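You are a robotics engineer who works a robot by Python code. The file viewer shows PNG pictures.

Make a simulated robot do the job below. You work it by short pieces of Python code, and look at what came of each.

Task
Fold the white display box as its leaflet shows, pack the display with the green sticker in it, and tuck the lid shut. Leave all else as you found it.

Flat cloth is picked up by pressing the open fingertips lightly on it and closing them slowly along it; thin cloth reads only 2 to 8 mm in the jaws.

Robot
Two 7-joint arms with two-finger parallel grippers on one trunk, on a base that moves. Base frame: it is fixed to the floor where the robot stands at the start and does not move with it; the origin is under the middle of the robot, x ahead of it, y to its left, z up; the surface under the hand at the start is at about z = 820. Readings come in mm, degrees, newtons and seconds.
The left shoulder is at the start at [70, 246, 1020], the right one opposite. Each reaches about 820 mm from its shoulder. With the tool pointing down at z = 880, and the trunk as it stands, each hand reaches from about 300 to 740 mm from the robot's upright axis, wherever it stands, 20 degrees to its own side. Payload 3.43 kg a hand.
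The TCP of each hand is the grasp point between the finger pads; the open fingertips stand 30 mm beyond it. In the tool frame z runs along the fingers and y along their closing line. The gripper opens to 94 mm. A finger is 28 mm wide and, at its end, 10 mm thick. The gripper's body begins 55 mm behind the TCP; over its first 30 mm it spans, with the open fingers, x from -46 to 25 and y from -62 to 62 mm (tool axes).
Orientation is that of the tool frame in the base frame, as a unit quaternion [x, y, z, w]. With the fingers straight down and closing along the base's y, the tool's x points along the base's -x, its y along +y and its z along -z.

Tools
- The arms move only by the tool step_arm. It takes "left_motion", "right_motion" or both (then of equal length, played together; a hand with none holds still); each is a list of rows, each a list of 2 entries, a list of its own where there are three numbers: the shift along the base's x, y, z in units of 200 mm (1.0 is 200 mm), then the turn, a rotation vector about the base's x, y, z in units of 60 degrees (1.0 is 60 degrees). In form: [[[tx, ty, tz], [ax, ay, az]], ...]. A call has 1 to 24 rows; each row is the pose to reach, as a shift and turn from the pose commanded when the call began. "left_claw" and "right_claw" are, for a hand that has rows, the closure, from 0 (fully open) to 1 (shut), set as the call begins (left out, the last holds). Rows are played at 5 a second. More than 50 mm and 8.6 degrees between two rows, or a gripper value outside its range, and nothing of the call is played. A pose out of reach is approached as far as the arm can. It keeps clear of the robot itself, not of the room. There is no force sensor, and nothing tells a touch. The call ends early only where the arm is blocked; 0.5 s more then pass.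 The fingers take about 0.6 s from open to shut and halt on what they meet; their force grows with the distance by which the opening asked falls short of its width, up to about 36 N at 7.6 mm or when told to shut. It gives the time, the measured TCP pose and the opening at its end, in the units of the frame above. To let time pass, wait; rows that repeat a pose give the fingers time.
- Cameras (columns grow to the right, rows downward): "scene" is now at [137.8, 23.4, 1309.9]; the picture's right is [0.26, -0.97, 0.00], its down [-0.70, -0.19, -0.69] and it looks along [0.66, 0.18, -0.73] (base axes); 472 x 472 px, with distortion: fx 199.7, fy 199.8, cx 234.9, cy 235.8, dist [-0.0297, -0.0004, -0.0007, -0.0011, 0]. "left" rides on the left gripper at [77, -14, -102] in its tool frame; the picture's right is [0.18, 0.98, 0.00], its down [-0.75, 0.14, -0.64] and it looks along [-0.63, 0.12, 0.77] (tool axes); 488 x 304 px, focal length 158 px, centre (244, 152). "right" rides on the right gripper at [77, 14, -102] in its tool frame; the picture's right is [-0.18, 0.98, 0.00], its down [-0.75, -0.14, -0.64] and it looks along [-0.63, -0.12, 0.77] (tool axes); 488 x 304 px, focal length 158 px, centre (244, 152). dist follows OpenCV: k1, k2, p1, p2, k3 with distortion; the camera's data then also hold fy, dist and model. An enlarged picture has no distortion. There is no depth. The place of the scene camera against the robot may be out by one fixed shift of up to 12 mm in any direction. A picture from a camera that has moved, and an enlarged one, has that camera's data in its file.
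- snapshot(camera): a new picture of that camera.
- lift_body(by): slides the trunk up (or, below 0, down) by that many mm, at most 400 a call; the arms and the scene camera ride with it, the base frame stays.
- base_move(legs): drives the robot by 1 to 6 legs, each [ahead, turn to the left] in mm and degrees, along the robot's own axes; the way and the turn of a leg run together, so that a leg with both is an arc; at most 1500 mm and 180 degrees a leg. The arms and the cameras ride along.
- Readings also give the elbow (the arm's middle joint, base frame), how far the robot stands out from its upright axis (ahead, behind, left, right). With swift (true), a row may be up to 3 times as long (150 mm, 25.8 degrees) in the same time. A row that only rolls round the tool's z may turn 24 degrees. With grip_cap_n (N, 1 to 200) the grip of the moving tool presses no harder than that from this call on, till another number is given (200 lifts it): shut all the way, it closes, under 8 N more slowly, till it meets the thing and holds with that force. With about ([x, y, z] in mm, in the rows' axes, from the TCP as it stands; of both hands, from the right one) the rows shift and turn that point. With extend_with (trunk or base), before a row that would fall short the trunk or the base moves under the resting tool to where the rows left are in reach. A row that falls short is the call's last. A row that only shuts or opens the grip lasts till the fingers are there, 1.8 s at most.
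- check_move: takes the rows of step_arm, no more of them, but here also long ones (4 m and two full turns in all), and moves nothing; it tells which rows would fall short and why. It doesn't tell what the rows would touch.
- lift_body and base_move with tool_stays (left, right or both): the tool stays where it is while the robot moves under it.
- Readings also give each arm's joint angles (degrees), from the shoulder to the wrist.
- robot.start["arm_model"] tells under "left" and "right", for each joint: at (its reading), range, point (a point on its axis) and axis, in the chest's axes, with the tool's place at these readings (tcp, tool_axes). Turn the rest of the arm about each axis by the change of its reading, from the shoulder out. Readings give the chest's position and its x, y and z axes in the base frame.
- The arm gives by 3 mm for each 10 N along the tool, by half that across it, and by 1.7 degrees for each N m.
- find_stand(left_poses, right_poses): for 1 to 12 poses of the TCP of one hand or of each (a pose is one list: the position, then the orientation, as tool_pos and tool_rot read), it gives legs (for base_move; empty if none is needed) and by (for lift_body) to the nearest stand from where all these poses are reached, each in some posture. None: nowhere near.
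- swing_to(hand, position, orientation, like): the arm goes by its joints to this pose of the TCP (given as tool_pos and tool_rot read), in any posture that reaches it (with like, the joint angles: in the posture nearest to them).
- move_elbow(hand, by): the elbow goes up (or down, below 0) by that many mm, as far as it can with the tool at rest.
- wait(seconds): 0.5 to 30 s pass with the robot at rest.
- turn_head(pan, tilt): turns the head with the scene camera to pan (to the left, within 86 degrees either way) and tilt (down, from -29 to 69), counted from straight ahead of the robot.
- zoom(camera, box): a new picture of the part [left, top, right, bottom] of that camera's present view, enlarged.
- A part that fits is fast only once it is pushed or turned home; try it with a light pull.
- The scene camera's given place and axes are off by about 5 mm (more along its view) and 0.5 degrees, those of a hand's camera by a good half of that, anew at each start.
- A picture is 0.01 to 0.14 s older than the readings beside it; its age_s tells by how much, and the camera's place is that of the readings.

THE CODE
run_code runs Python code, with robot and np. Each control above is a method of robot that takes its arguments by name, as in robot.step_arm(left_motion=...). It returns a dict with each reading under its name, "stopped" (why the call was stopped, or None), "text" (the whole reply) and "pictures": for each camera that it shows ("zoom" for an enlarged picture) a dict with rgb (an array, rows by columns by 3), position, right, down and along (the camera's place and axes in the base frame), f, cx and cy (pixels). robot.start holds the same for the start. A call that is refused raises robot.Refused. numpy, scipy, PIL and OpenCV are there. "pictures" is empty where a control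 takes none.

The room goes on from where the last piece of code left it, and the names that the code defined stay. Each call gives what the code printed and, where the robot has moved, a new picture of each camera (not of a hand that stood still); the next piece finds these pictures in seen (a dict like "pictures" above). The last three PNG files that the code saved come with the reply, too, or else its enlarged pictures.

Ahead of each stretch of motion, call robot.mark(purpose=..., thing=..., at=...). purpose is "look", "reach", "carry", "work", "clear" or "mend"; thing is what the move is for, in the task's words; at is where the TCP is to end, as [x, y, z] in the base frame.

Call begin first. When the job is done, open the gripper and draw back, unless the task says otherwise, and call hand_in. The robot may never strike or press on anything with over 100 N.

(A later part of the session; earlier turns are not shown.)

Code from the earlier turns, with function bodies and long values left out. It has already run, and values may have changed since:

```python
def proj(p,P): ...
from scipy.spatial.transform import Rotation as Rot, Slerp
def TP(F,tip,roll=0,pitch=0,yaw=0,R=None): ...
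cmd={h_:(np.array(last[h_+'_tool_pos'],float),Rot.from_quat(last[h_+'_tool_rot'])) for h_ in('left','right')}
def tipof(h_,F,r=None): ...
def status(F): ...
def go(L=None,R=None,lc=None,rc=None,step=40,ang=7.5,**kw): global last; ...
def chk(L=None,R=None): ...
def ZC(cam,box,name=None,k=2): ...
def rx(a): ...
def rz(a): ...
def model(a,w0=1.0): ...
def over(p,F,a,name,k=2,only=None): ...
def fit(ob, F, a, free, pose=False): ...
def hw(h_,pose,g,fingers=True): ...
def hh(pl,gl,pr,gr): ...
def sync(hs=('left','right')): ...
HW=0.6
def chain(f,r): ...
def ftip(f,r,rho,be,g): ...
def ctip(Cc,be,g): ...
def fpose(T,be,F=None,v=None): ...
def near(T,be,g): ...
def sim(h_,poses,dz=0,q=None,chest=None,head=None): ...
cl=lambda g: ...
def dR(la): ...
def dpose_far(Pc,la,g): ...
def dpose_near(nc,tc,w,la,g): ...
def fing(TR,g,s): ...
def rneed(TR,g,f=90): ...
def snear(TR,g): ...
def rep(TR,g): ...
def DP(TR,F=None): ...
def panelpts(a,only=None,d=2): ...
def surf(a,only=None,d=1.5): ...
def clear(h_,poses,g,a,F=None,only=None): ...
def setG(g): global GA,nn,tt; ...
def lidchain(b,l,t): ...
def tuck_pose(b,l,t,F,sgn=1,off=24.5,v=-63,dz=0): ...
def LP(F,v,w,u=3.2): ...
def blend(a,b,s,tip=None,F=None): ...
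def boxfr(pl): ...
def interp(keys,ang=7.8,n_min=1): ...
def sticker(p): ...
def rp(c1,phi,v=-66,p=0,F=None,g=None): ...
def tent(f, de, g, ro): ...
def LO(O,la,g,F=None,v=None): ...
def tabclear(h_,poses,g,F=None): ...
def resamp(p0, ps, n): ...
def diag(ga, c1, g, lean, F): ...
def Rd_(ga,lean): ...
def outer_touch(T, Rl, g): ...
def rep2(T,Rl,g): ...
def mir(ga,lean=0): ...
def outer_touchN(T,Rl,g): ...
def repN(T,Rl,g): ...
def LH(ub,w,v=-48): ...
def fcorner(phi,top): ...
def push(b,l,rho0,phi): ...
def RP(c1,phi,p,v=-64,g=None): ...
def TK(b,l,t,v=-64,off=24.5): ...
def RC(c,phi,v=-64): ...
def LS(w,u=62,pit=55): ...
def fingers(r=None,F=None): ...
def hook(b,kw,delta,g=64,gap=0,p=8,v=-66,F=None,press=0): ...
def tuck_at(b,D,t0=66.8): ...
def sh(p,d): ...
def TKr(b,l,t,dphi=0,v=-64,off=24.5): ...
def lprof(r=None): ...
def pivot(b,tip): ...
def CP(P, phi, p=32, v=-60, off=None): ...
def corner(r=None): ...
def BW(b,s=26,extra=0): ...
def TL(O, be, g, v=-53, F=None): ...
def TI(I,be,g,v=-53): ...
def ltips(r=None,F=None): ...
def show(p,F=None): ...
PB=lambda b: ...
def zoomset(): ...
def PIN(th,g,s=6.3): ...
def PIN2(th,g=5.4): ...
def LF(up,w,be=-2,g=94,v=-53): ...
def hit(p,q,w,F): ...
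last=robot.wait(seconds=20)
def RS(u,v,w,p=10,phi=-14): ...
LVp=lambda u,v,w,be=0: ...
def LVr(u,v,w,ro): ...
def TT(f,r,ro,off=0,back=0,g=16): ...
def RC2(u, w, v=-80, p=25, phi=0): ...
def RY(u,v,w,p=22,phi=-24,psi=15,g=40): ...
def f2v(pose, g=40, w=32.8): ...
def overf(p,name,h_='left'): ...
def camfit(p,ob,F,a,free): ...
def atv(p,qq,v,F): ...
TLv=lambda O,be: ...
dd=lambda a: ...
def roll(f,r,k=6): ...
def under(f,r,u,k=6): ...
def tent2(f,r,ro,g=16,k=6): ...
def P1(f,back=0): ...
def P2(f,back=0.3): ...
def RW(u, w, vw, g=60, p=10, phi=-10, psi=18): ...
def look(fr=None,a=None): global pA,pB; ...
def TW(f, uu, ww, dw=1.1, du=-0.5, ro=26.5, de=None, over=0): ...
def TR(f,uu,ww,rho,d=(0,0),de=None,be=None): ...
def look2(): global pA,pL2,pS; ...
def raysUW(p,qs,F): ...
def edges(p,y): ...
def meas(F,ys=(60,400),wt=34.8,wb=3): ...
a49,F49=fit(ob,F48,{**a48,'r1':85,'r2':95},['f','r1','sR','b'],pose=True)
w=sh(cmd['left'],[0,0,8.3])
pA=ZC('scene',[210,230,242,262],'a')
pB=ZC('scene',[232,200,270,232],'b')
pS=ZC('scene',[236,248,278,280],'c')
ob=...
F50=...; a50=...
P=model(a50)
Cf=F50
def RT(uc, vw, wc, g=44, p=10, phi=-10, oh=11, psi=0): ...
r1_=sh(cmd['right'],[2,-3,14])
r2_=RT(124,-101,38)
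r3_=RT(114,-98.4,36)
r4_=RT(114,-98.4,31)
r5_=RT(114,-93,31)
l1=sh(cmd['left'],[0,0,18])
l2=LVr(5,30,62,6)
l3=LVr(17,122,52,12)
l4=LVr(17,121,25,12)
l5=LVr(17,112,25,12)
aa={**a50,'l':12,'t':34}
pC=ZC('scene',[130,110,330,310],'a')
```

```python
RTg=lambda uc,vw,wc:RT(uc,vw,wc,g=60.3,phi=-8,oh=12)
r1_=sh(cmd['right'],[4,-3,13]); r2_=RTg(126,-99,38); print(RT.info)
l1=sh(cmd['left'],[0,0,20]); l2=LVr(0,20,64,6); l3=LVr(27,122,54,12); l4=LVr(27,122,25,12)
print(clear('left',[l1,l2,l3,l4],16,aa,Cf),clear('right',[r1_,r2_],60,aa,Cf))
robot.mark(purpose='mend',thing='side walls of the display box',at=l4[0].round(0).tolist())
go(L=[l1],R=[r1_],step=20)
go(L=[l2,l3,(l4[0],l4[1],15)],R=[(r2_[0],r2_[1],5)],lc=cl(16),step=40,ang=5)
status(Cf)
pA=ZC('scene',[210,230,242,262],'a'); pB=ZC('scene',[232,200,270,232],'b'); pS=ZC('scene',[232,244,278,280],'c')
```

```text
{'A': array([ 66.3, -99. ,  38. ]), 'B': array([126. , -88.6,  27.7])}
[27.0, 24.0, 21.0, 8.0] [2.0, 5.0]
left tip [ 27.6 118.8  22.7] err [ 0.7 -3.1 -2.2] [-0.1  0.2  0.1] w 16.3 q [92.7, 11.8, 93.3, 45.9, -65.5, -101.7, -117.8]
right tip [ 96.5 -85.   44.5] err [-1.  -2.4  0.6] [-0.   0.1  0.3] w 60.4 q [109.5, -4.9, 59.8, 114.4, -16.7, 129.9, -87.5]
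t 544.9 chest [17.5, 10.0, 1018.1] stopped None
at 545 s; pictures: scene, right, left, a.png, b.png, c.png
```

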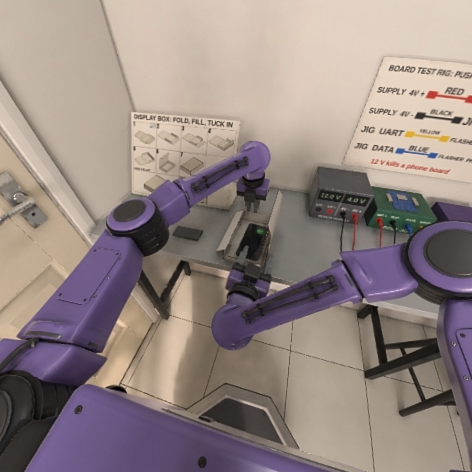

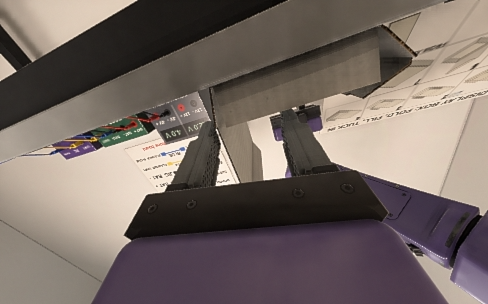

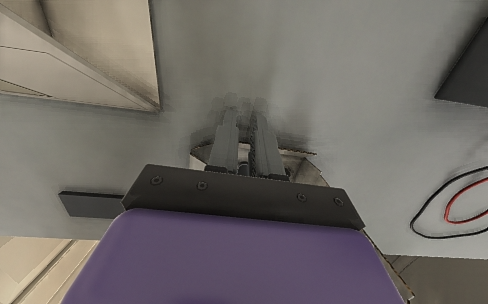

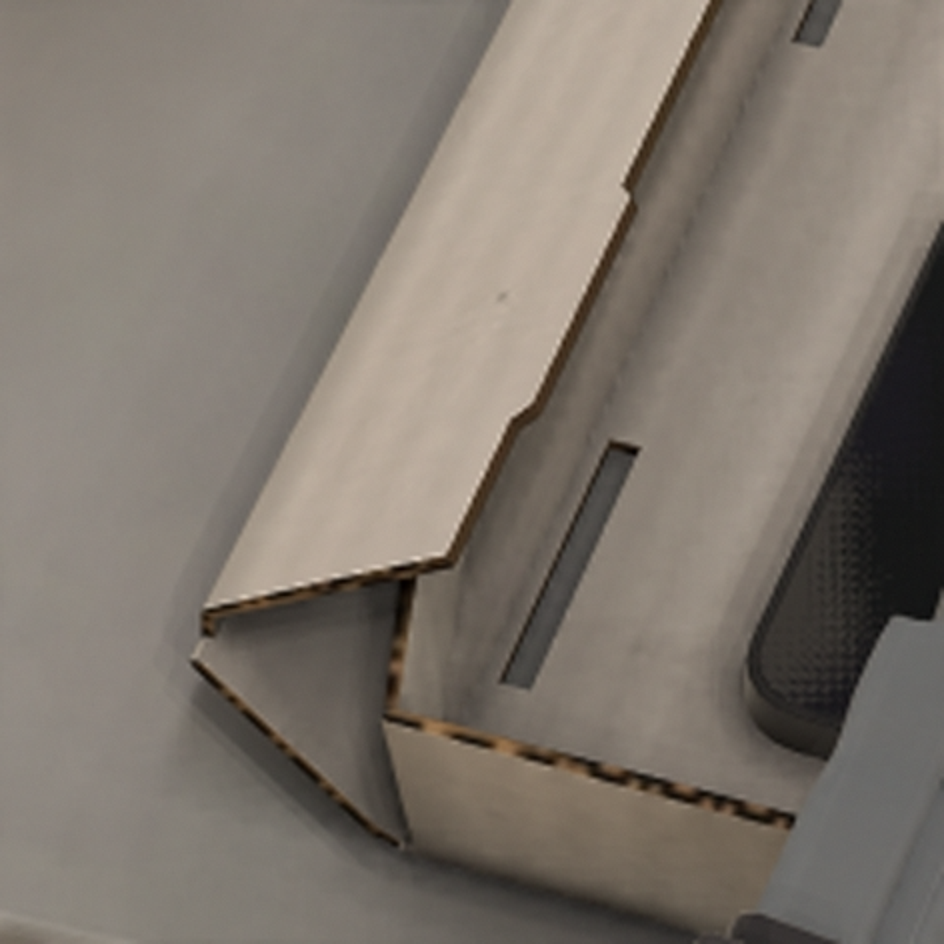

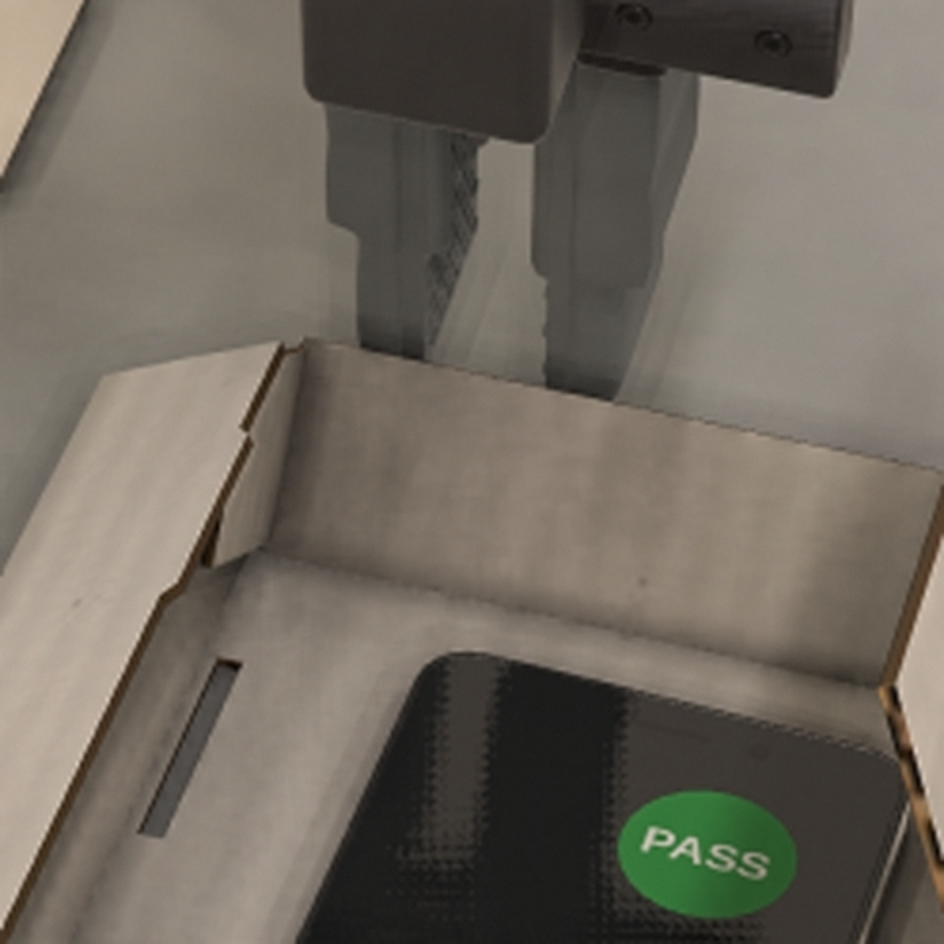

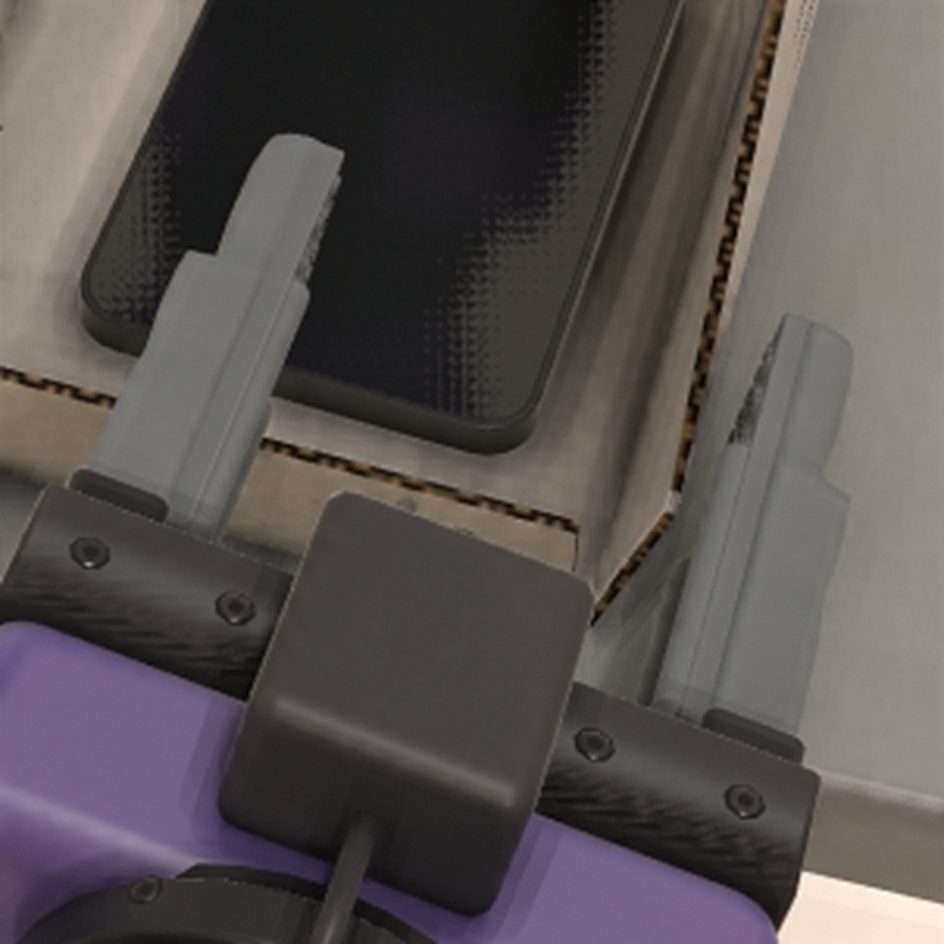

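```python
ob=[(pA,'front',0,(403,848)),(pA,'front',1,(194,660)),(pA,'inner',0,(206,612)),(pA,'inner',1,(451,563)),(pA,'sideR',1,(388,718)),
    (pB,'inner',11,(104,377)),(pB,'inner',10,(281,344)),(pB,'sideL',1,(302,341)),(pS,'back',1,(671,515)),(pS,'sideR',2,(578,525)),
    (pA,'slotR',3,(501,682)),(pA,'slotR',2,(530,688)),(pA,'slotR',0,(612,443)),(pA,'slotR',1,(640,448)),(pB,'slotL',3,(219,659)),(pB,'slotL',2,(243,662)),(pB,'slotL',0,(139,833)),(pB,'slotL',1,(162,837)),(pB,'earL',1,(207,566))]
a51,F51=fit(ob,F50,{**a50,'eL':80},['f','r1','r2','sR','sL','b','eL'],pose=True)
P=model(a51); print(P['inner'][[0,1,3]].round(1)); print(P['earL'].round(1)); print(P['sideR'].round(1))
print(tipof('left',F51).round(1), tipof('right',F51).round(1))
pR=ZC('right',[190,20,430,180],'a'); pL=ZC('left',[185,85,335,195],'b'); pC=ZC('scene',[205,180,335,310],'c')
```

```text
{'f': 48.0, 'r1': 54.8, 'r2': 47.9, 'sR': 77.6, 'sL': 55.1, 'b': 72.1, 'eL': 92.8, 'du': 0.5, 'dv': -10.2, 'dth': 0.0} res mm [-0.4, 0.2, -0.4, -0.5, 0.0, -0.0, 0.0, -0.2, -0.9, -0.5, -0.1, -0.1, 0.1, 0.1, -0.4, -1.4, 0.3, -0.6, 0.3, 0.2, 0.2, 0.5, 0.4, 0.7, -0.0, 0.3, 0.1, 0.6, 0.1, 0.0, 0.0, 0.3, 0.2, -0.0, 0.4, 0.2, -0.0, 0.0]
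[[-21.2 -91.5  29.4]
 [  5.4 -88.5  44.4]
 [  7.3 -67.   45.5]]
[[  1.5  94.9   3.1]
 [  3.5  61.3  26.5]
 [  3.5  71.9  41.6]
 [  2.5  94.2  38.7]
 [  1.5 111.4  26.7]]
[[   1.5  -93.5    1. ]
 [   1.5 -100.4   32.5]
 [ 110.5 -100.4   32.5]
 [ 110.5  -93.5    1. ]]
[ 27.1 129.   22.7] [ 95.9 -74.8  44.5]
at 545 s; pictures: a.png, b.png, c.png
```

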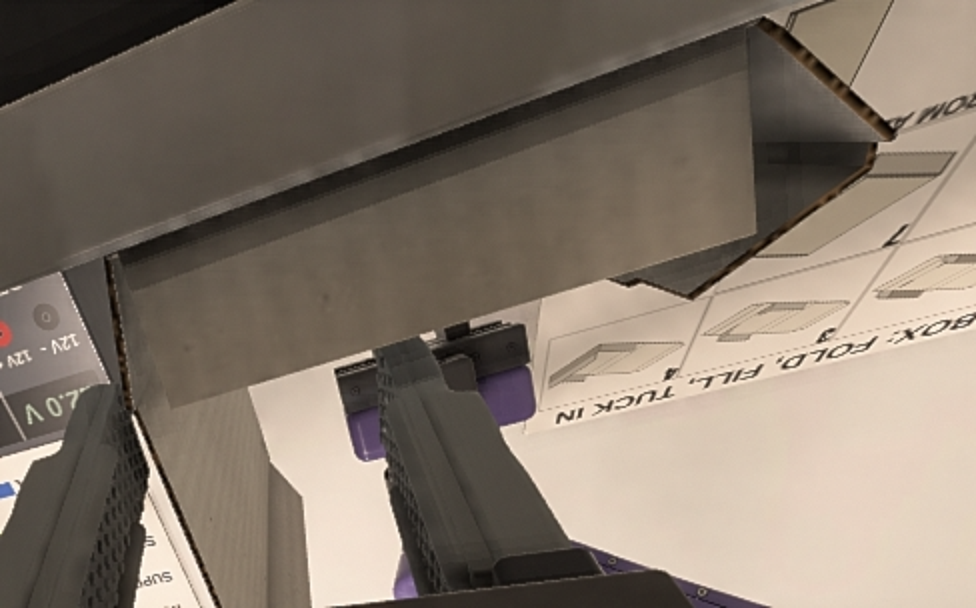

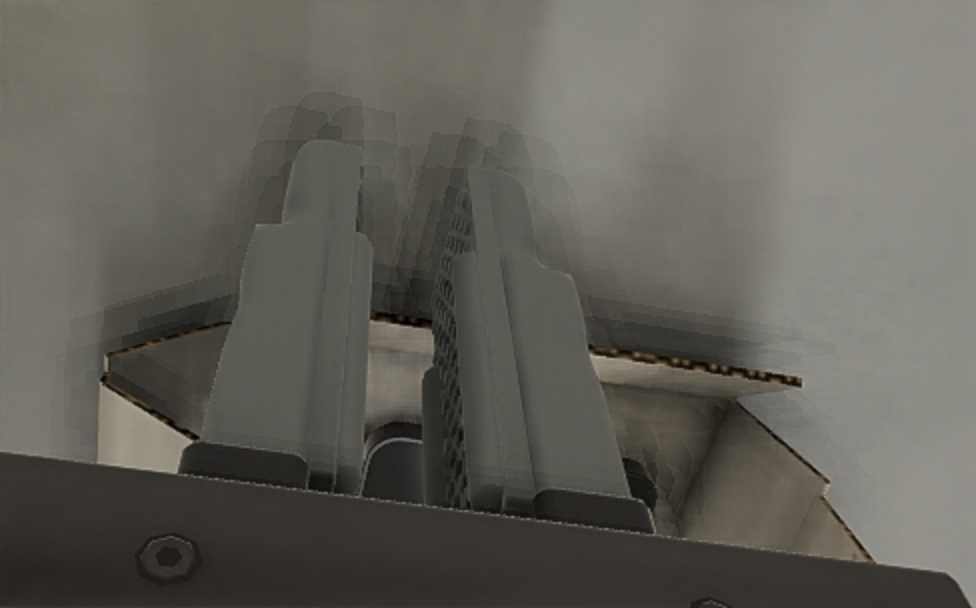

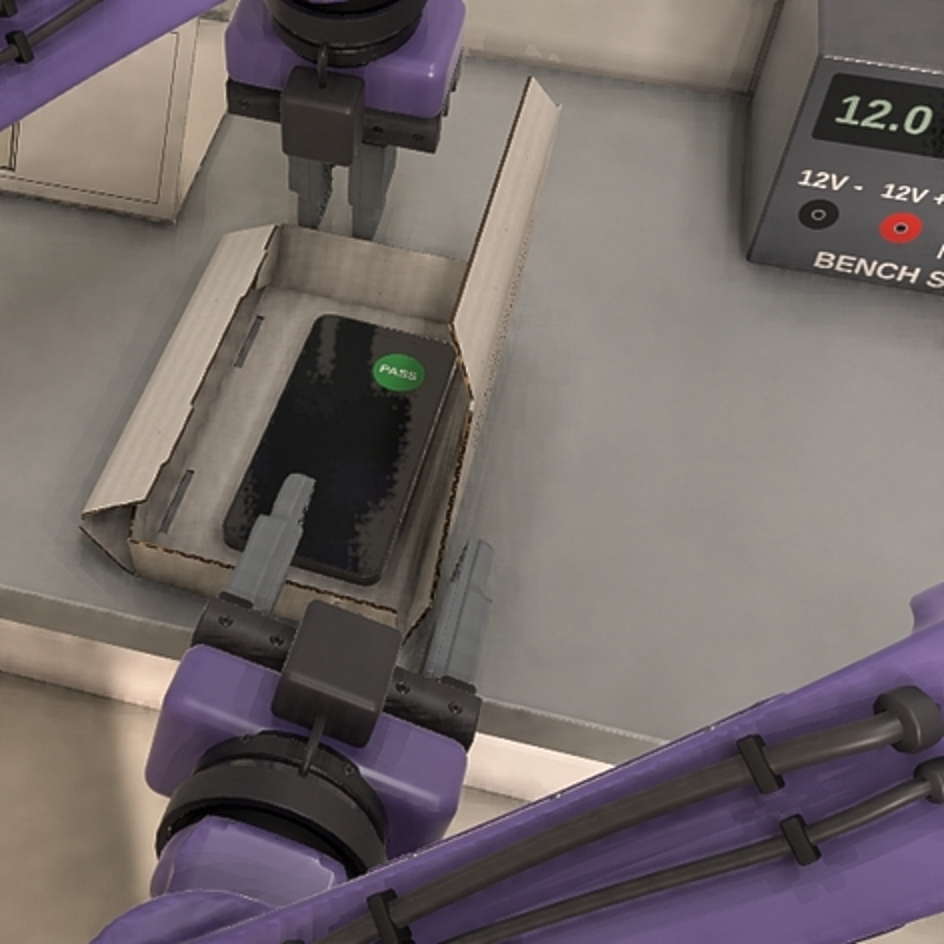

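```python
Cf=F51
def redge(r,F,g,vw):
    Rm=Rot.from_quat(r['right_tool_rot']).as_matrix(); s=np.sign((F.R.T@Rm[:,1])[0]); P0=np.array(r['right_tool_pos'])
    A=F.l(P0+Rm@[14,-s*g/2,30]); Zt=F.R.T@Rm[:,2]; B=F.l(P0+Rm@[14,s*g/2,30])
    return (A+Zt*(vw-A[1])/Zt[1]).round(1),B.round(1)
print(redge(last,Cf,60.4,-100.4))
M=model(a51)
for n,i,q in (('sideR',1,(756,233)),('sideR',2,(170,408)),('front',1,(893,137)),('front',0,(763,18)),('inner',1,(693,296)),('back',1,(134,410)),('back',0,(112,258))):
    pp=(proj(pR,Cf.w(M[n][i]))[0]+.5)*2-.5; print(n,i,pp.round(0),q,round(np.linalg.norm(Cf.w(M[n][i])-pR['position'])/pR['f']/2,3))
```

```text
(array([  64.2, -100.4,   39.2]), array([123.9, -77.8,  26.7]))
sideR 1 [751. 230.] (756, 233) 0.24
sideR 2 [167. 406.] (170, 408) 0.214
front 1 [888. 135.] (893, 137) 0.268
front 0 [752.  13.] (763, 18) 0.242
inner 1 [683. 292.] (693, 296) 0.259
back 1 [126. 409.] (134, 410) 0.229
back 0 [108. 250.] (112, 258) 0.216
at 545 s; pictures: none, as the robot has not moved
```

```python
rr=[RTg(120,-100.4,37),RTg(114,-100.4,36),RTg(114,-100.4,32.3),RTg(114,-97,32.5),RTg(114,-92.8,32.5)]
print(tabclear('right',rr,60))
robot.mark(purpose='mend',thing='near side wall of the display box',at=rr[-1][0].round(0).tolist())
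go(R=[(p[0],p[1],s) for p,s in zip(rr,(12,6,3,3,3))],L=[LVr(27,131.5,21,12)])
status(Cf); print(redge(last,Cf,60.4,-94))
pA=ZC('scene',[210,230,242,262],'a'); pR=ZC('right',[190,20,430,180],'b'); pC=ZC('scene',[205,180,335,310],'c')
```

```text
[24.0, 23.0, 19.0, 19.0, 19.0]
left tip [ 26.4 129.2  20.2] err [-0.5 -2.3 -0.8] [0.  0.2 0.1] w 16.3 q [92.4, 12.5, 93.0, 47.0, -65.7, -101.2, -117.5]
right tip [ 86.1 -78.9  39.4] err [ 0.7 -2.6  1. ] [-0.   0.1  0.2] w 60.4 q [108.7, -7.6, 59.7, 112.0, -16.1, 130.2, -87.2]
t 547.4 chest [17.6, 9.9, 1018.2] stopped None
(array([ 54.3, -94. ,  32.3]), array([114.1, -81.9,  21.5]))
at 547 s; pictures: scene, right, left, a.png, b.png, c.png
```

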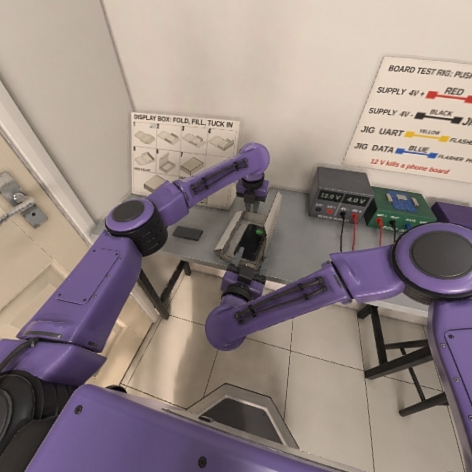

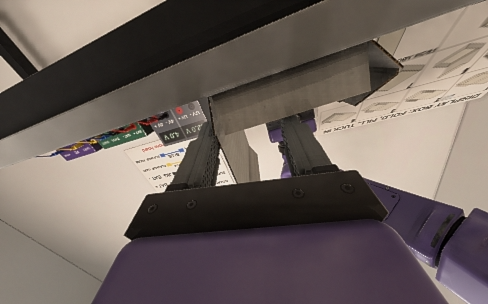

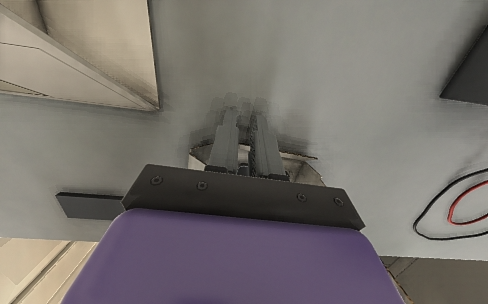

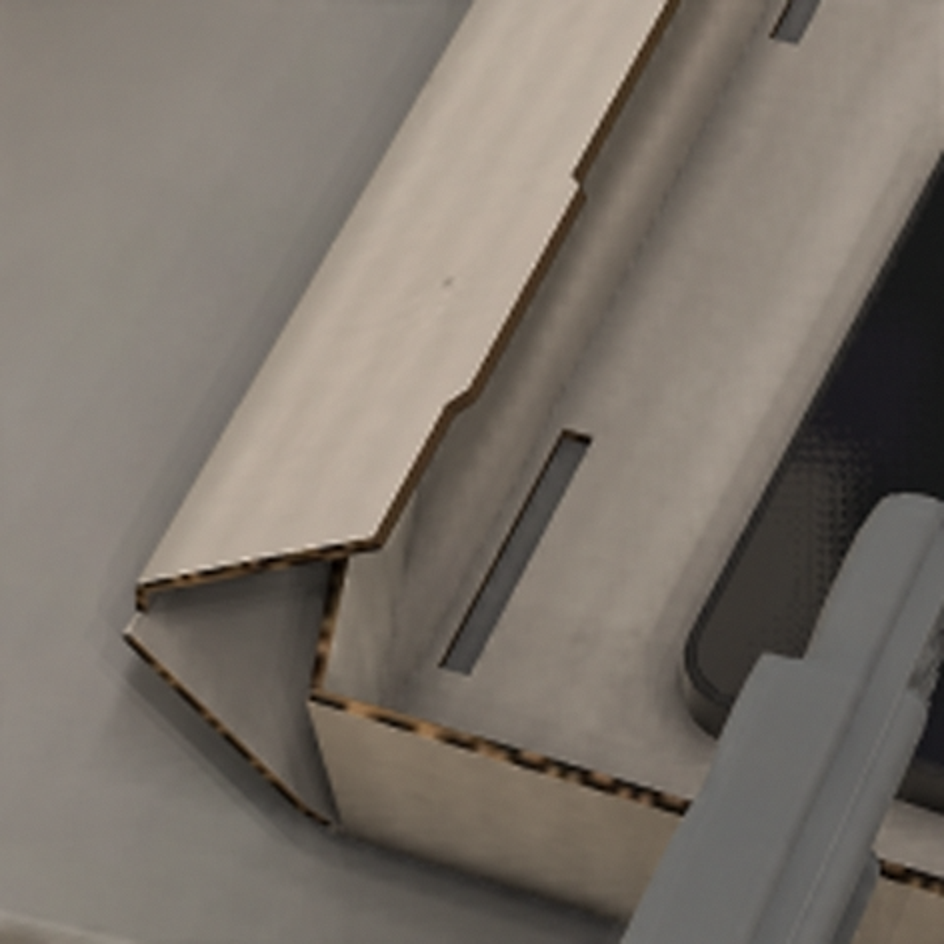

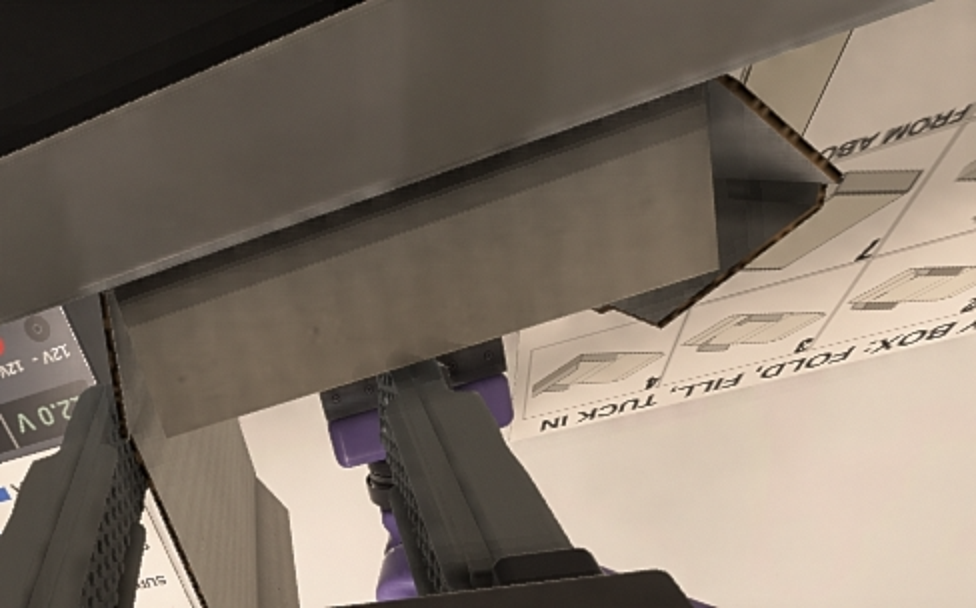

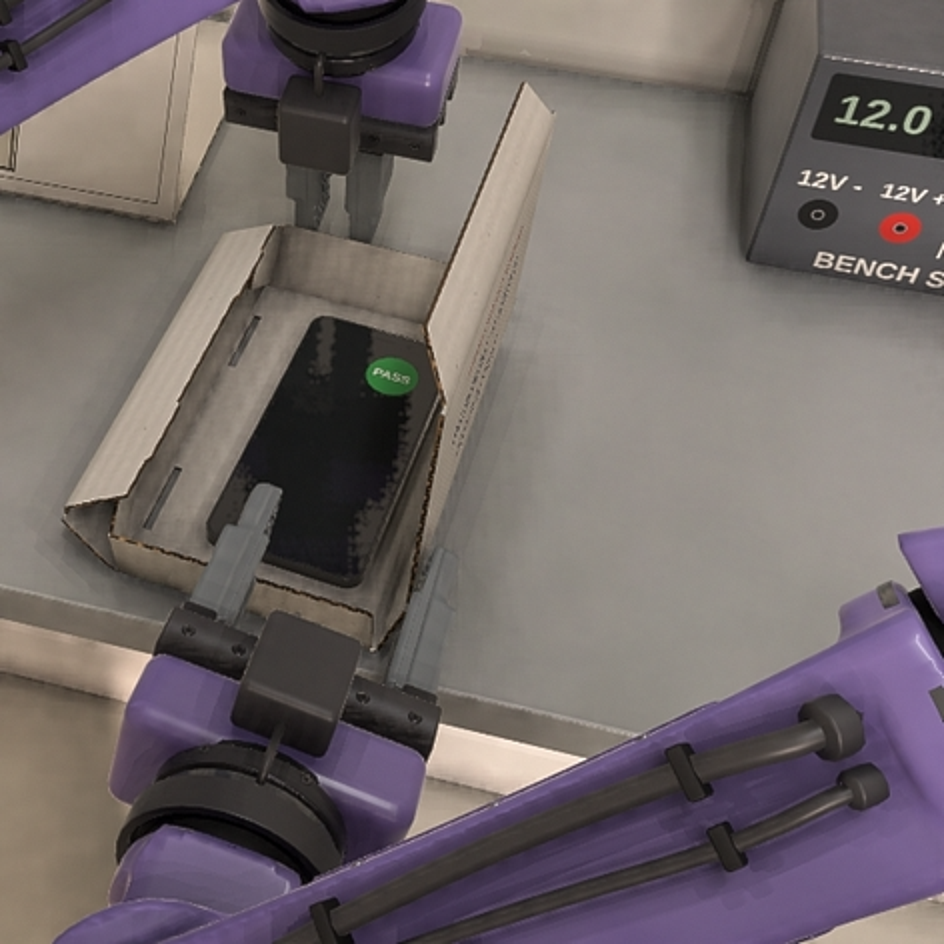

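```python
pB=ZC('scene',[232,200,270,232],'a'); pS=ZC('scene',[232,244,278,280],'b'); pR2=ZC('right',[255,90,335,140],'c')
ob=[(pA,'front',0,(330,826)),(pA,'front',1,(126,636)),(pA,'inner',0,(141,586)),(pA,'inner',1,(380,544)),(pA,'sideR',1,(313,698)),
    (pA,'slotR',3,(440,667)),(pA,'slotR',2,(468,674)),(pA,'slotR',0,(564,430)),(pA,'slotR',1,(593,436)),(pA,'slotL',0,(771,37)),(pA,'slotL',1,(797,43)),
    (pC,'sideL',1,(281,225)),(pC,'back',0,(374,649)),(pC,'sideR',2,(372,619)),(pC,'inner',11,(228,232))]
a52,F52=fit(ob,F51,{**a51},['f','r1','r2','sR','sL'],pose=True)
print(redge(last,F52,60.4,-100)); print(tipof('left',F52).round(1))
```

```text
{'f': 48.9, 'r1': 57.7, 'r2': 44.0, 'sR': 76.1, 'sL': 65.6, 'du': -3.9, 'dv': 0.3, 'dth': -2.6} res mm [-0.2, 0.2, -0.1, -1.1, 0.3, -0.2, 0.3, -0.2, -1.5, -0.1, 0.2, 0.2, 0.4, 0.4, 0.3, 0.4, 0.2, 0.7, 0.6, -0.0, 0.8, 0.1, -0.6, -0.7, -0.1, 0.3, 0.1, -0.5, -0.7, 0.5]
(array([  62.9, -100. ,   33.8]), array([121.6, -76.9,  21.5]))
[ 24.5 130.1  20.2]
at 547 s; pictures: a.png, b.png, c.png
```

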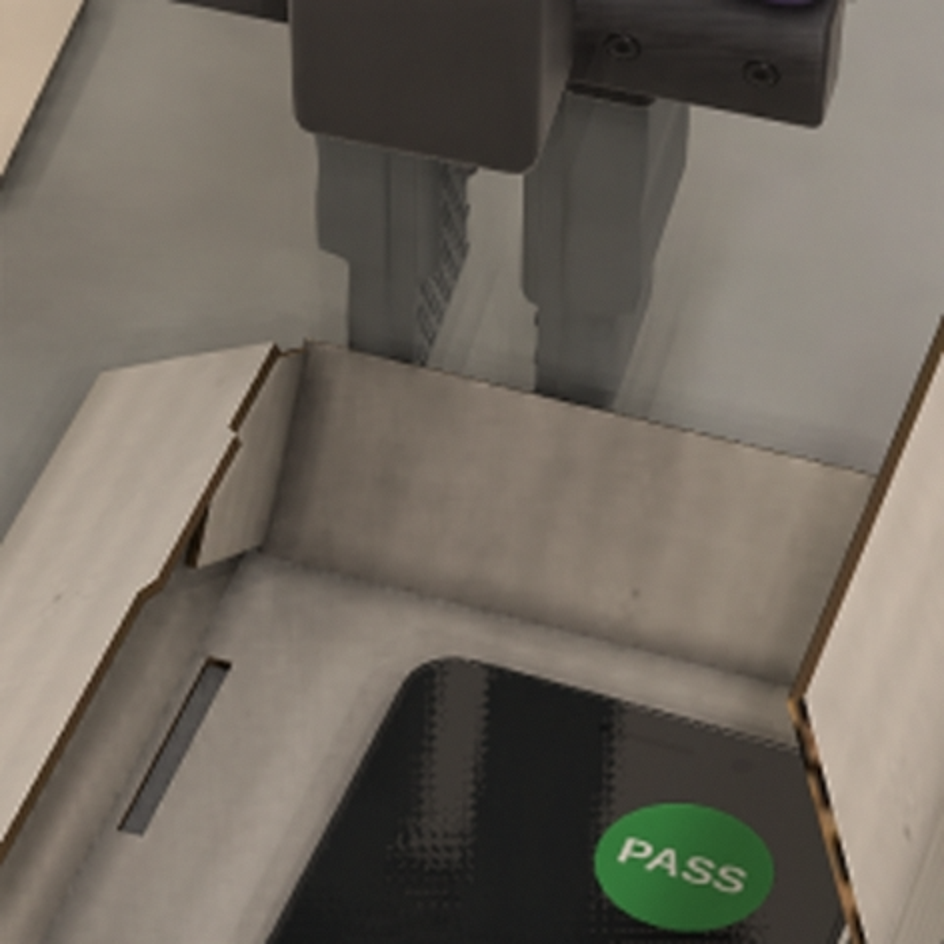

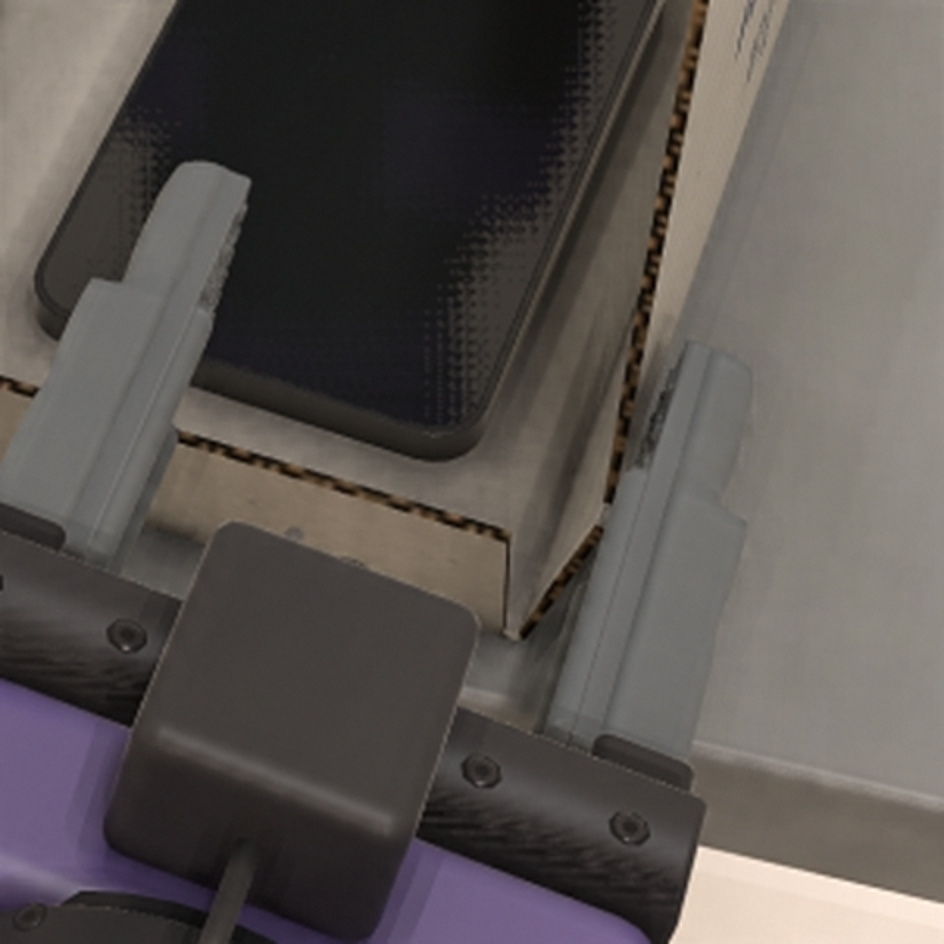

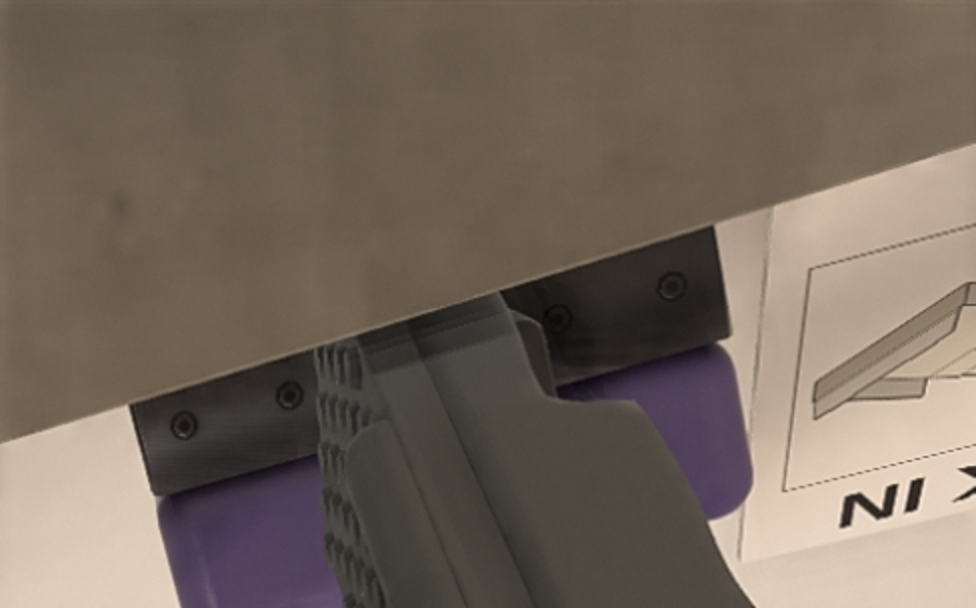

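```python
ob=[('sideR',1,(718,268)),('sideR',2,(166,437)),('front',0,(724,76)),('front',1,(842,178)),('inner',1,(660,325)),('back',0,(105,295)),('back',1,(124,440))]
q,aq=camfit(pR,ob,F52,{**a52,'b':74},['sR','f','b'])
Rm=Rot.from_quat(last['right_tool_rot']).as_matrix(); P0=np.array(last['right_tool_pos'])+(q['position']-np.array(pR['position']))
E=model(aq,HW)['sideR'][[1,2]]; T=(F52.w(E)-P0)@Rm
for yy in (30.2,35,40.2):
    sg=np.sign(T[0,1]); k=(sg*yy-T[0,1])/(T[1,1]-T[0,1]); print('wall top in tool frame',(T[0]+k*(T[1]-T[0])).round(1))
for x in (14,12,10):
    print(x,[((proj(pR2,np.array(last['right_tool_pos'])+Rm@[x,sg*y,z])[0]+.5)*2).round(0).tolist() for y,z in ((30.2,30),(30.2,20),(30.2,10),(40.2,10),(30.2,-20))])
```

```text
{'sR': 79.3, 'f': 47.7, 'b': 72.1, 'cu': 0.4, 'cv': 0.9, 'cw': -0.6} [-0.0, 0.5, 0.3, 0.4, -1.5, -1.2, 0.7, 0.9, 0.2, 0.2, 0.5, -1.3, 0.0, 0.5]
wall top in tool frame [15.  30.2  7.8]
wall top in tool frame [15.6 35.   8. ]
wall top in tool frame [16.3 40.2  8.2]
14 [[288.0, 204.0], [312.0, 266.0], [338.0, 335.0], [498.0, 309.0], [443.0, 607.0]]
12 [[289.0, 230.0], [313.0, 292.0], [339.0, 363.0], [497.0, 337.0], [443.0, 637.0]]
10 [[290.0, 255.0], [314.0, 318.0], [340.0, 390.0], [497.0, 365.0], [443.0, 667.0]]
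at 547 s; pictures: none, as the robot has not moved
```

```python
Cf=F52
c0=cmd['right']
rr=[sh(c0,[0,0,-3.3]),sh(c0,[0,3.5,-3.1]),sh(c0,[0,7.0,-3.0])]
robot.mark(purpose='mend',thing='near side wall of the display box',at=rr[-1][0].round(0).tolist())
go(R=rr,step=2)
status(Cf)
go(R=[cmd['right']],rc=cl(53))
status(Cf); print(redge(last,Cf,53,-94))
pA=ZC('scene',[210,230,242,262],'a'); pR=ZC('right',[190,20,430,180],'b'); pB=ZC('scene',[232,200,270,232],'c')
```

```text
left tip [ 24.6 130.3  20.1] err [-0.3 -2.1 -0.9] [0.  0.2 0.1] w 16.3 q [92.3, 12.5, 93.0, 47.0, -65.8, -101.1, -117.5]
right tip [ 93.9 -69.1  36.7] err [ 1.2 -3.6  1.3] [-0.   0.1  0.3] w 60.4 q [107.1, -6.6, 59.8, 111.1, -17.7, 129.6, -88.2]
t 548.9 chest [18.5, 10.2, 1020.2] stopped None
left tip [ 24.4 130.2  20.1] err [-0.5 -2.2 -0.9] [0.  0.2 0.1] w 16.3 q [92.3, 12.5, 93.0, 47.0, -65.8, -101.1, -117.5]
right tip [ 93.8 -68.9  36.7] err [ 1.  -3.3  1.3] [-0.   0.1  0.3] w 53.0 q [107.1, -6.6, 59.8, 111.0, -17.7, 129.5, -88.2]
t 549.5 chest [18.4, 10.3, 1020.2] stopped None
(array([ 66.8, -94. ,  30.6]), array([118.2, -70.7,  19.4]))
at 550 s; pictures: scene, right, a.png, b.png, c.png
```

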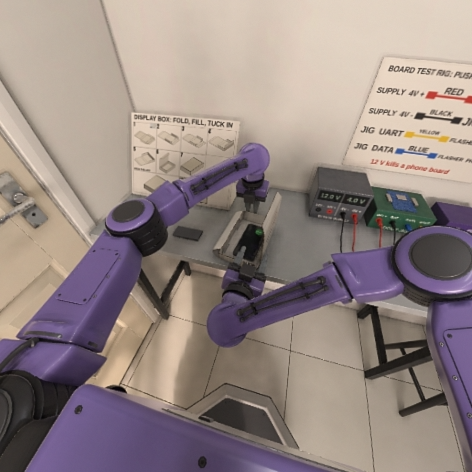

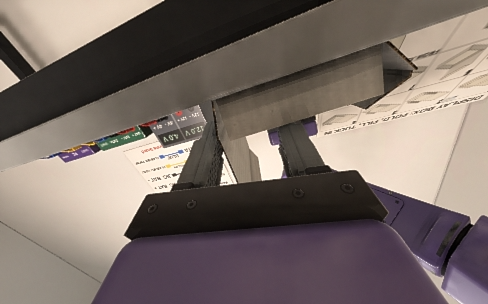

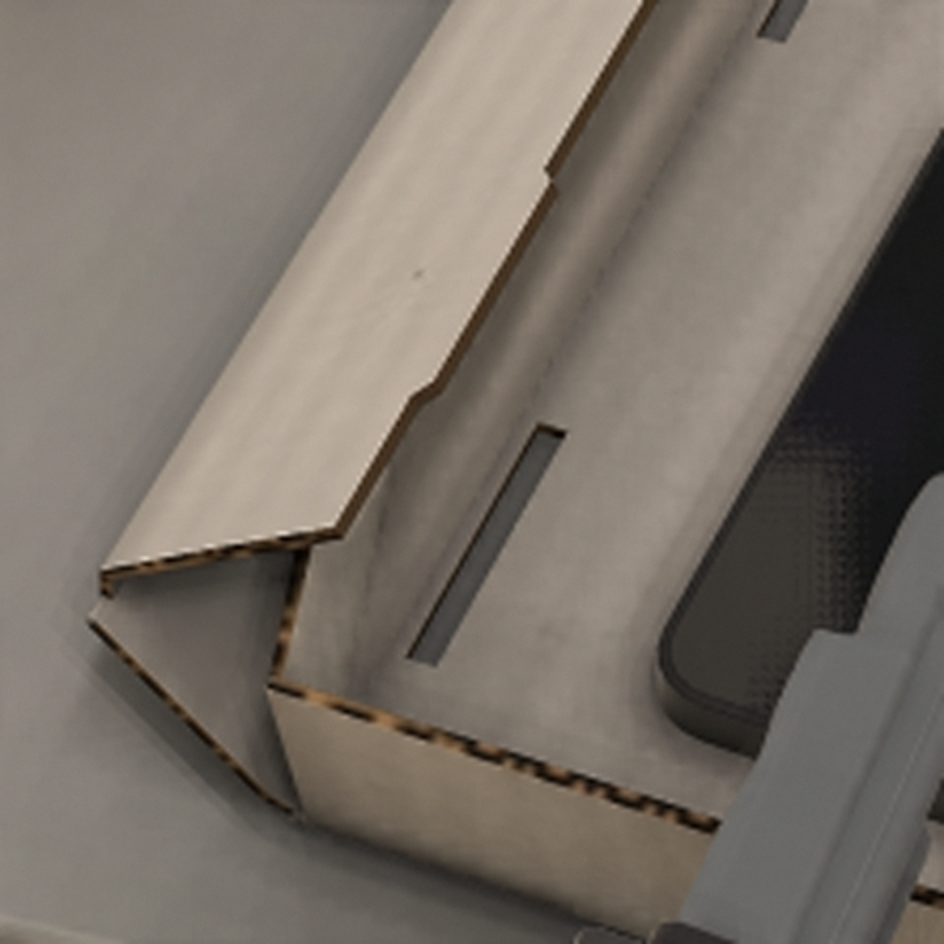

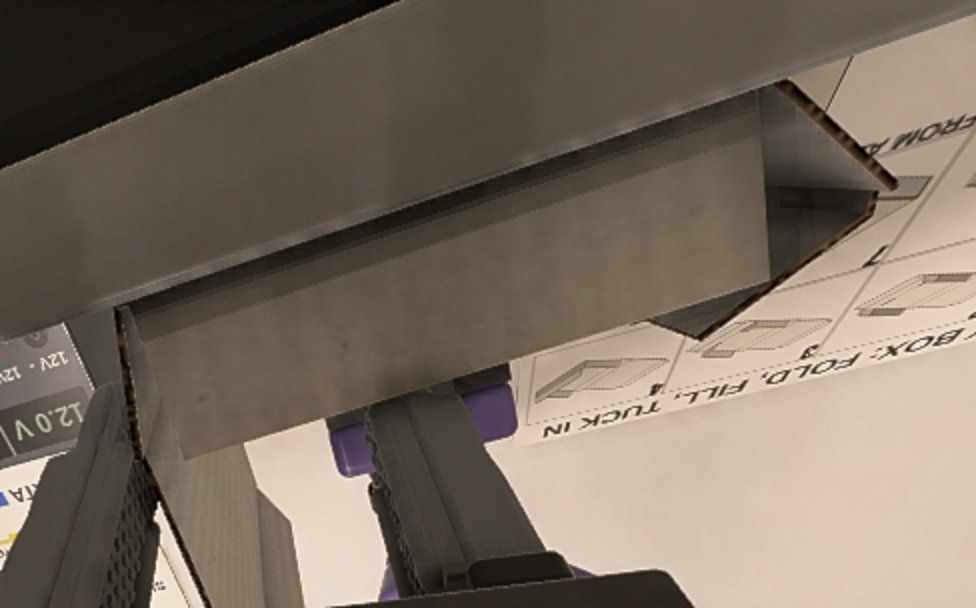

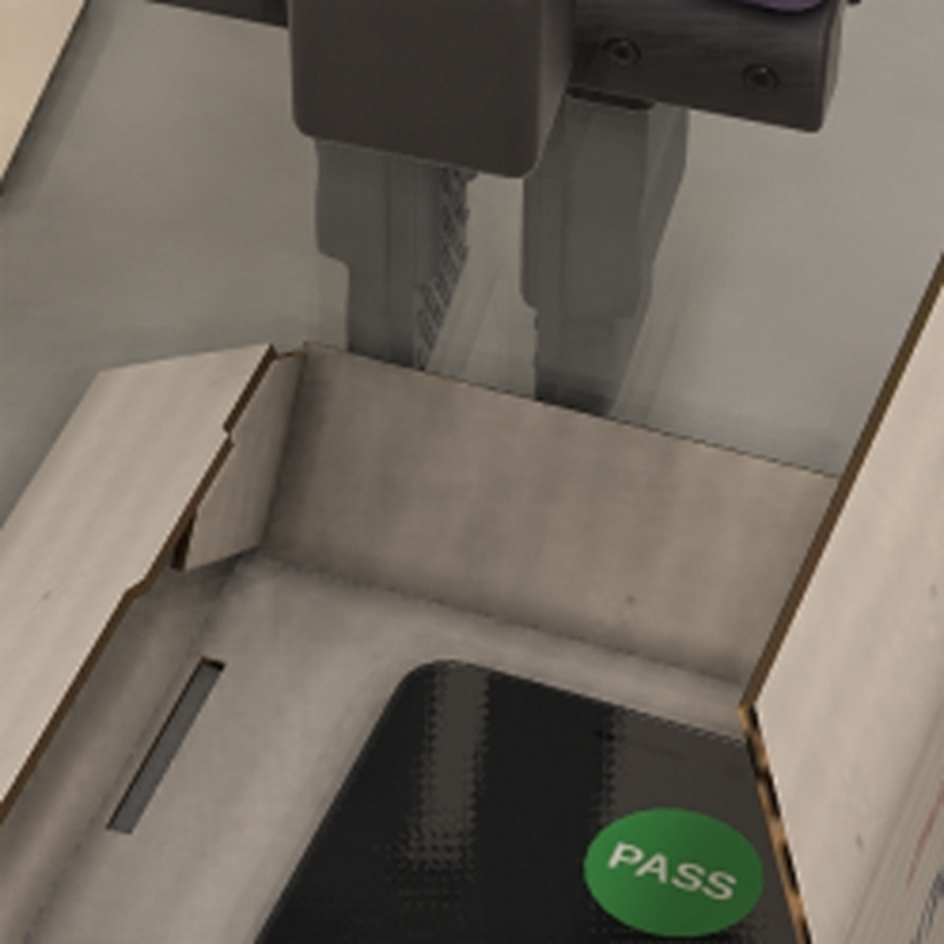

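```python
pR2=ZC('right',[260,100,330,145],'a'); pS=ZC('scene',[226,238,278,280],'b')
ob=[(pA,'front',0,(292,812)),(pA,'front',1,(90,621)),(pA,'inner',0,(104,574)),(pA,'inner',1,(341,534)),(pA,'sideR',1,(270,686)),
    (pA,'slotR',3,(407,658)),(pA,'slotR',2,(435,665)),(pA,'slotR',0,(538,425)),(pA,'slotR',1,(568,431)),
    (pB,'inner',11,(100,373)),(pB,'inner',10,(273,347)),(pB,'sideL',1,(305,344)),(pB,'slotL',3,(200,658)),(pB,'slotL',2,(225,661)),(pB,'slotL',0,(108,828)),(pB,'slotL',1,(131,833)),(pB,'earL',1,(180,569))]
a53,F53=fit(ob,F52,{**a52,'eL':90},['f','r1','r2','sR','sL','eL'],pose=True)
ob=[('sideR',1,(770,279)),('sideR',2,(184,458)),('front',0,(781,83)),('front',1,(896,186)),('inner',1,(700,337)),('back',0,(122,310)),('back',1,(141,460))]
q,aq=camfit(pR,ob,F53,{**a53,'b':74},['sR','f','b'])
Rm=Rot.from_quat(last['right_tool_rot']).as_matrix(); P0=np.array(last['right_tool_pos'])+(q['position']-np.array(pR['position']))
E=model(aq,HW)['sideR'][[1,2]]; T=(F53.w(E)-P0)@Rm
for yy in (26.5,36.5):
    sg=np.sign(T[0,1]); k=(sg*yy-T[0,1])/(T[1,1]-T[0,1]); print('wall top in tool frame',(T[0]+k*(T[1]-T[0])).round(1))
```

```text
{'f': 47.6, 'r1': 58.7, 'r2': 44.4, 'sR': 77.1, 'sL': 56.3, 'eL': 91.8, 'du': -2.8, 'dv': 0.3, 'dth': -1.0} res mm [-0.0, 0.6, -0.5, -0.7, 0.1, -0.1, -0.0, 0.0, -0.8, -0.4, 0.3, 0.3, 0.4, 0.6, 0.2, 0.3, 0.0, 0.6, 0.1, -0.2, -0.0, 0.0, -0.8, -1.5, 0.5, -0.1, 0.2, 0.4, 0.1, -0.2, 0.2, 0.1, 0.0, -0.1]
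{'sR': 78.6, 'f': 47.6, 'b': 72.3, 'cu': 1.7, 'cv': -0.3, 'cw': -1.7} [0.0, 0.9, 0.7, 0.6, -2.0, -1.9, 1.1, 1.0, -0.1, 0.1, 0.6, -1.2, 0.0, 0.7]
wall top in tool frame [11.8 26.5  0.8]
wall top in tool frame [13.1 36.5  1.5]
at 550 s; pictures: a.png, b.png
```

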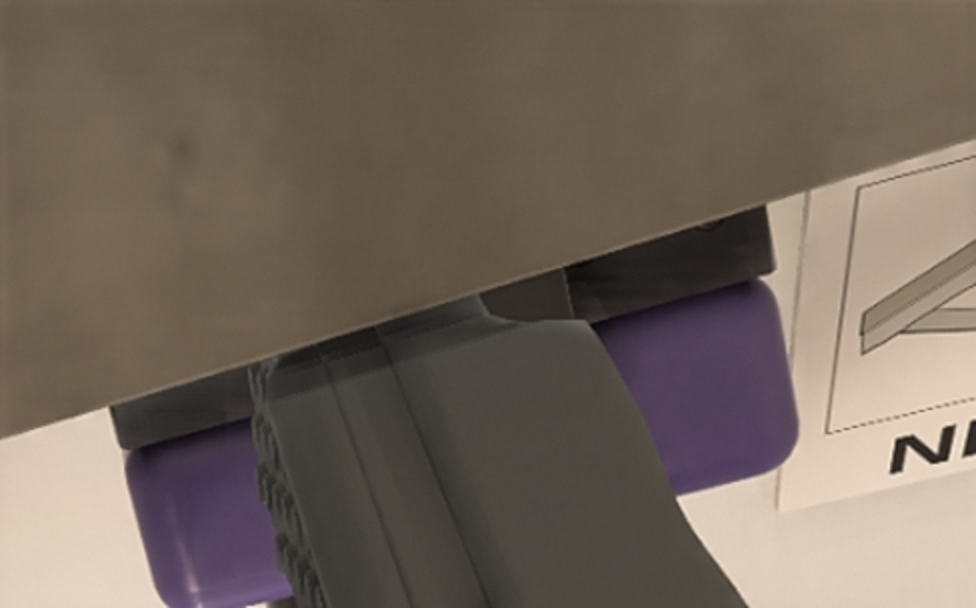

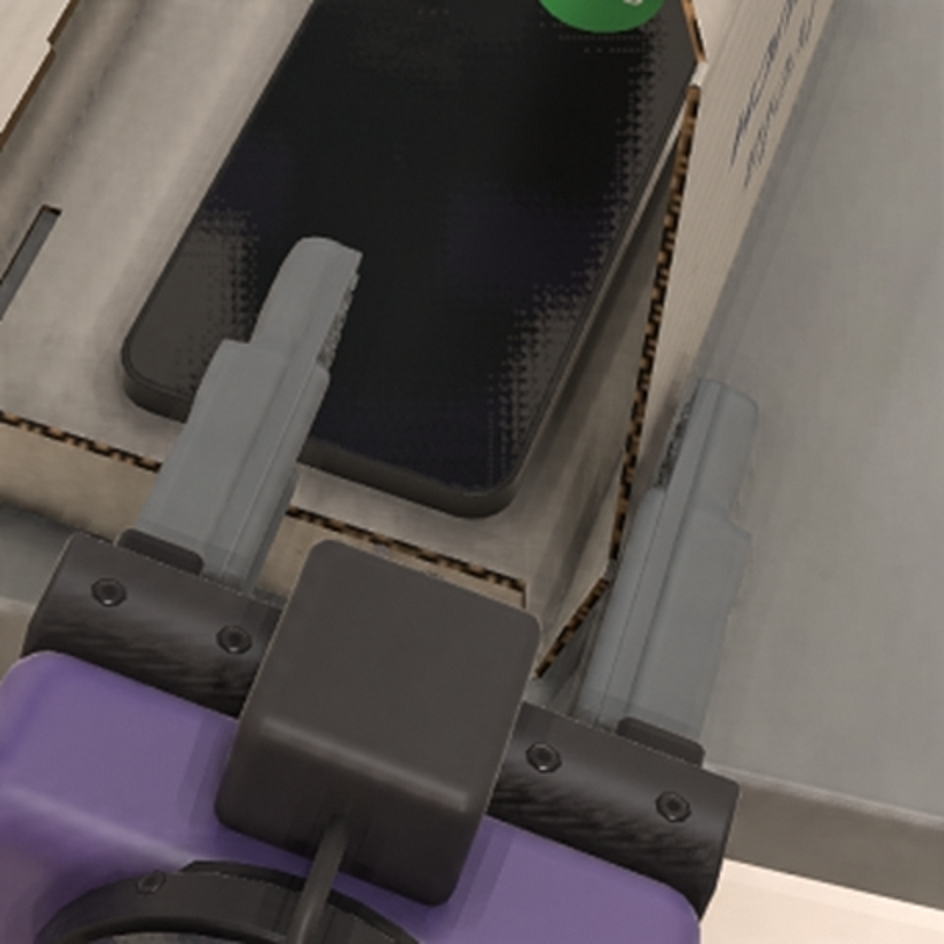

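```python
Cf=F53
rr=[sh(cmd['right'],[0,0,-3.0])]
robot.mark(purpose='mend',thing='near side wall of the display box',at=rr[-1][0].round(0).tolist())
go(R=rr,step=2)
status(Cf); print(redge(last,Cf,53,-100))
pA=ZC('scene',[208,228,240,260],'a'); pR=ZC('right',[190,20,430,180],'b'); pR2=ZC('right',[260,100,330,145],'c')
```

```text
left tip [ 25.2 129.9  20.5] err [-0.3 -2.6 -0.5] [-0.   0.2  0.1] w 16.3 q [92.3, 12.5, 93.0, 47.0, -65.8, -101.1, -117.5]
right tip [ 96.1 -68.6  35.8] err [-0.6 -4.3  3.4] [-0.   0.4  0.1] w 53.1 q [106.9, -6.8, 59.5, 111.0, -17.9, 129.7, -87.8]
t 550.3 chest [18.0, 9.5, 1019.9] stopped None
(array([  69.8, -100. ,   30.9]), array([120.4, -70.1,  18.3]))
at 550 s; pictures: scene, a.png, b.png, c.png
```

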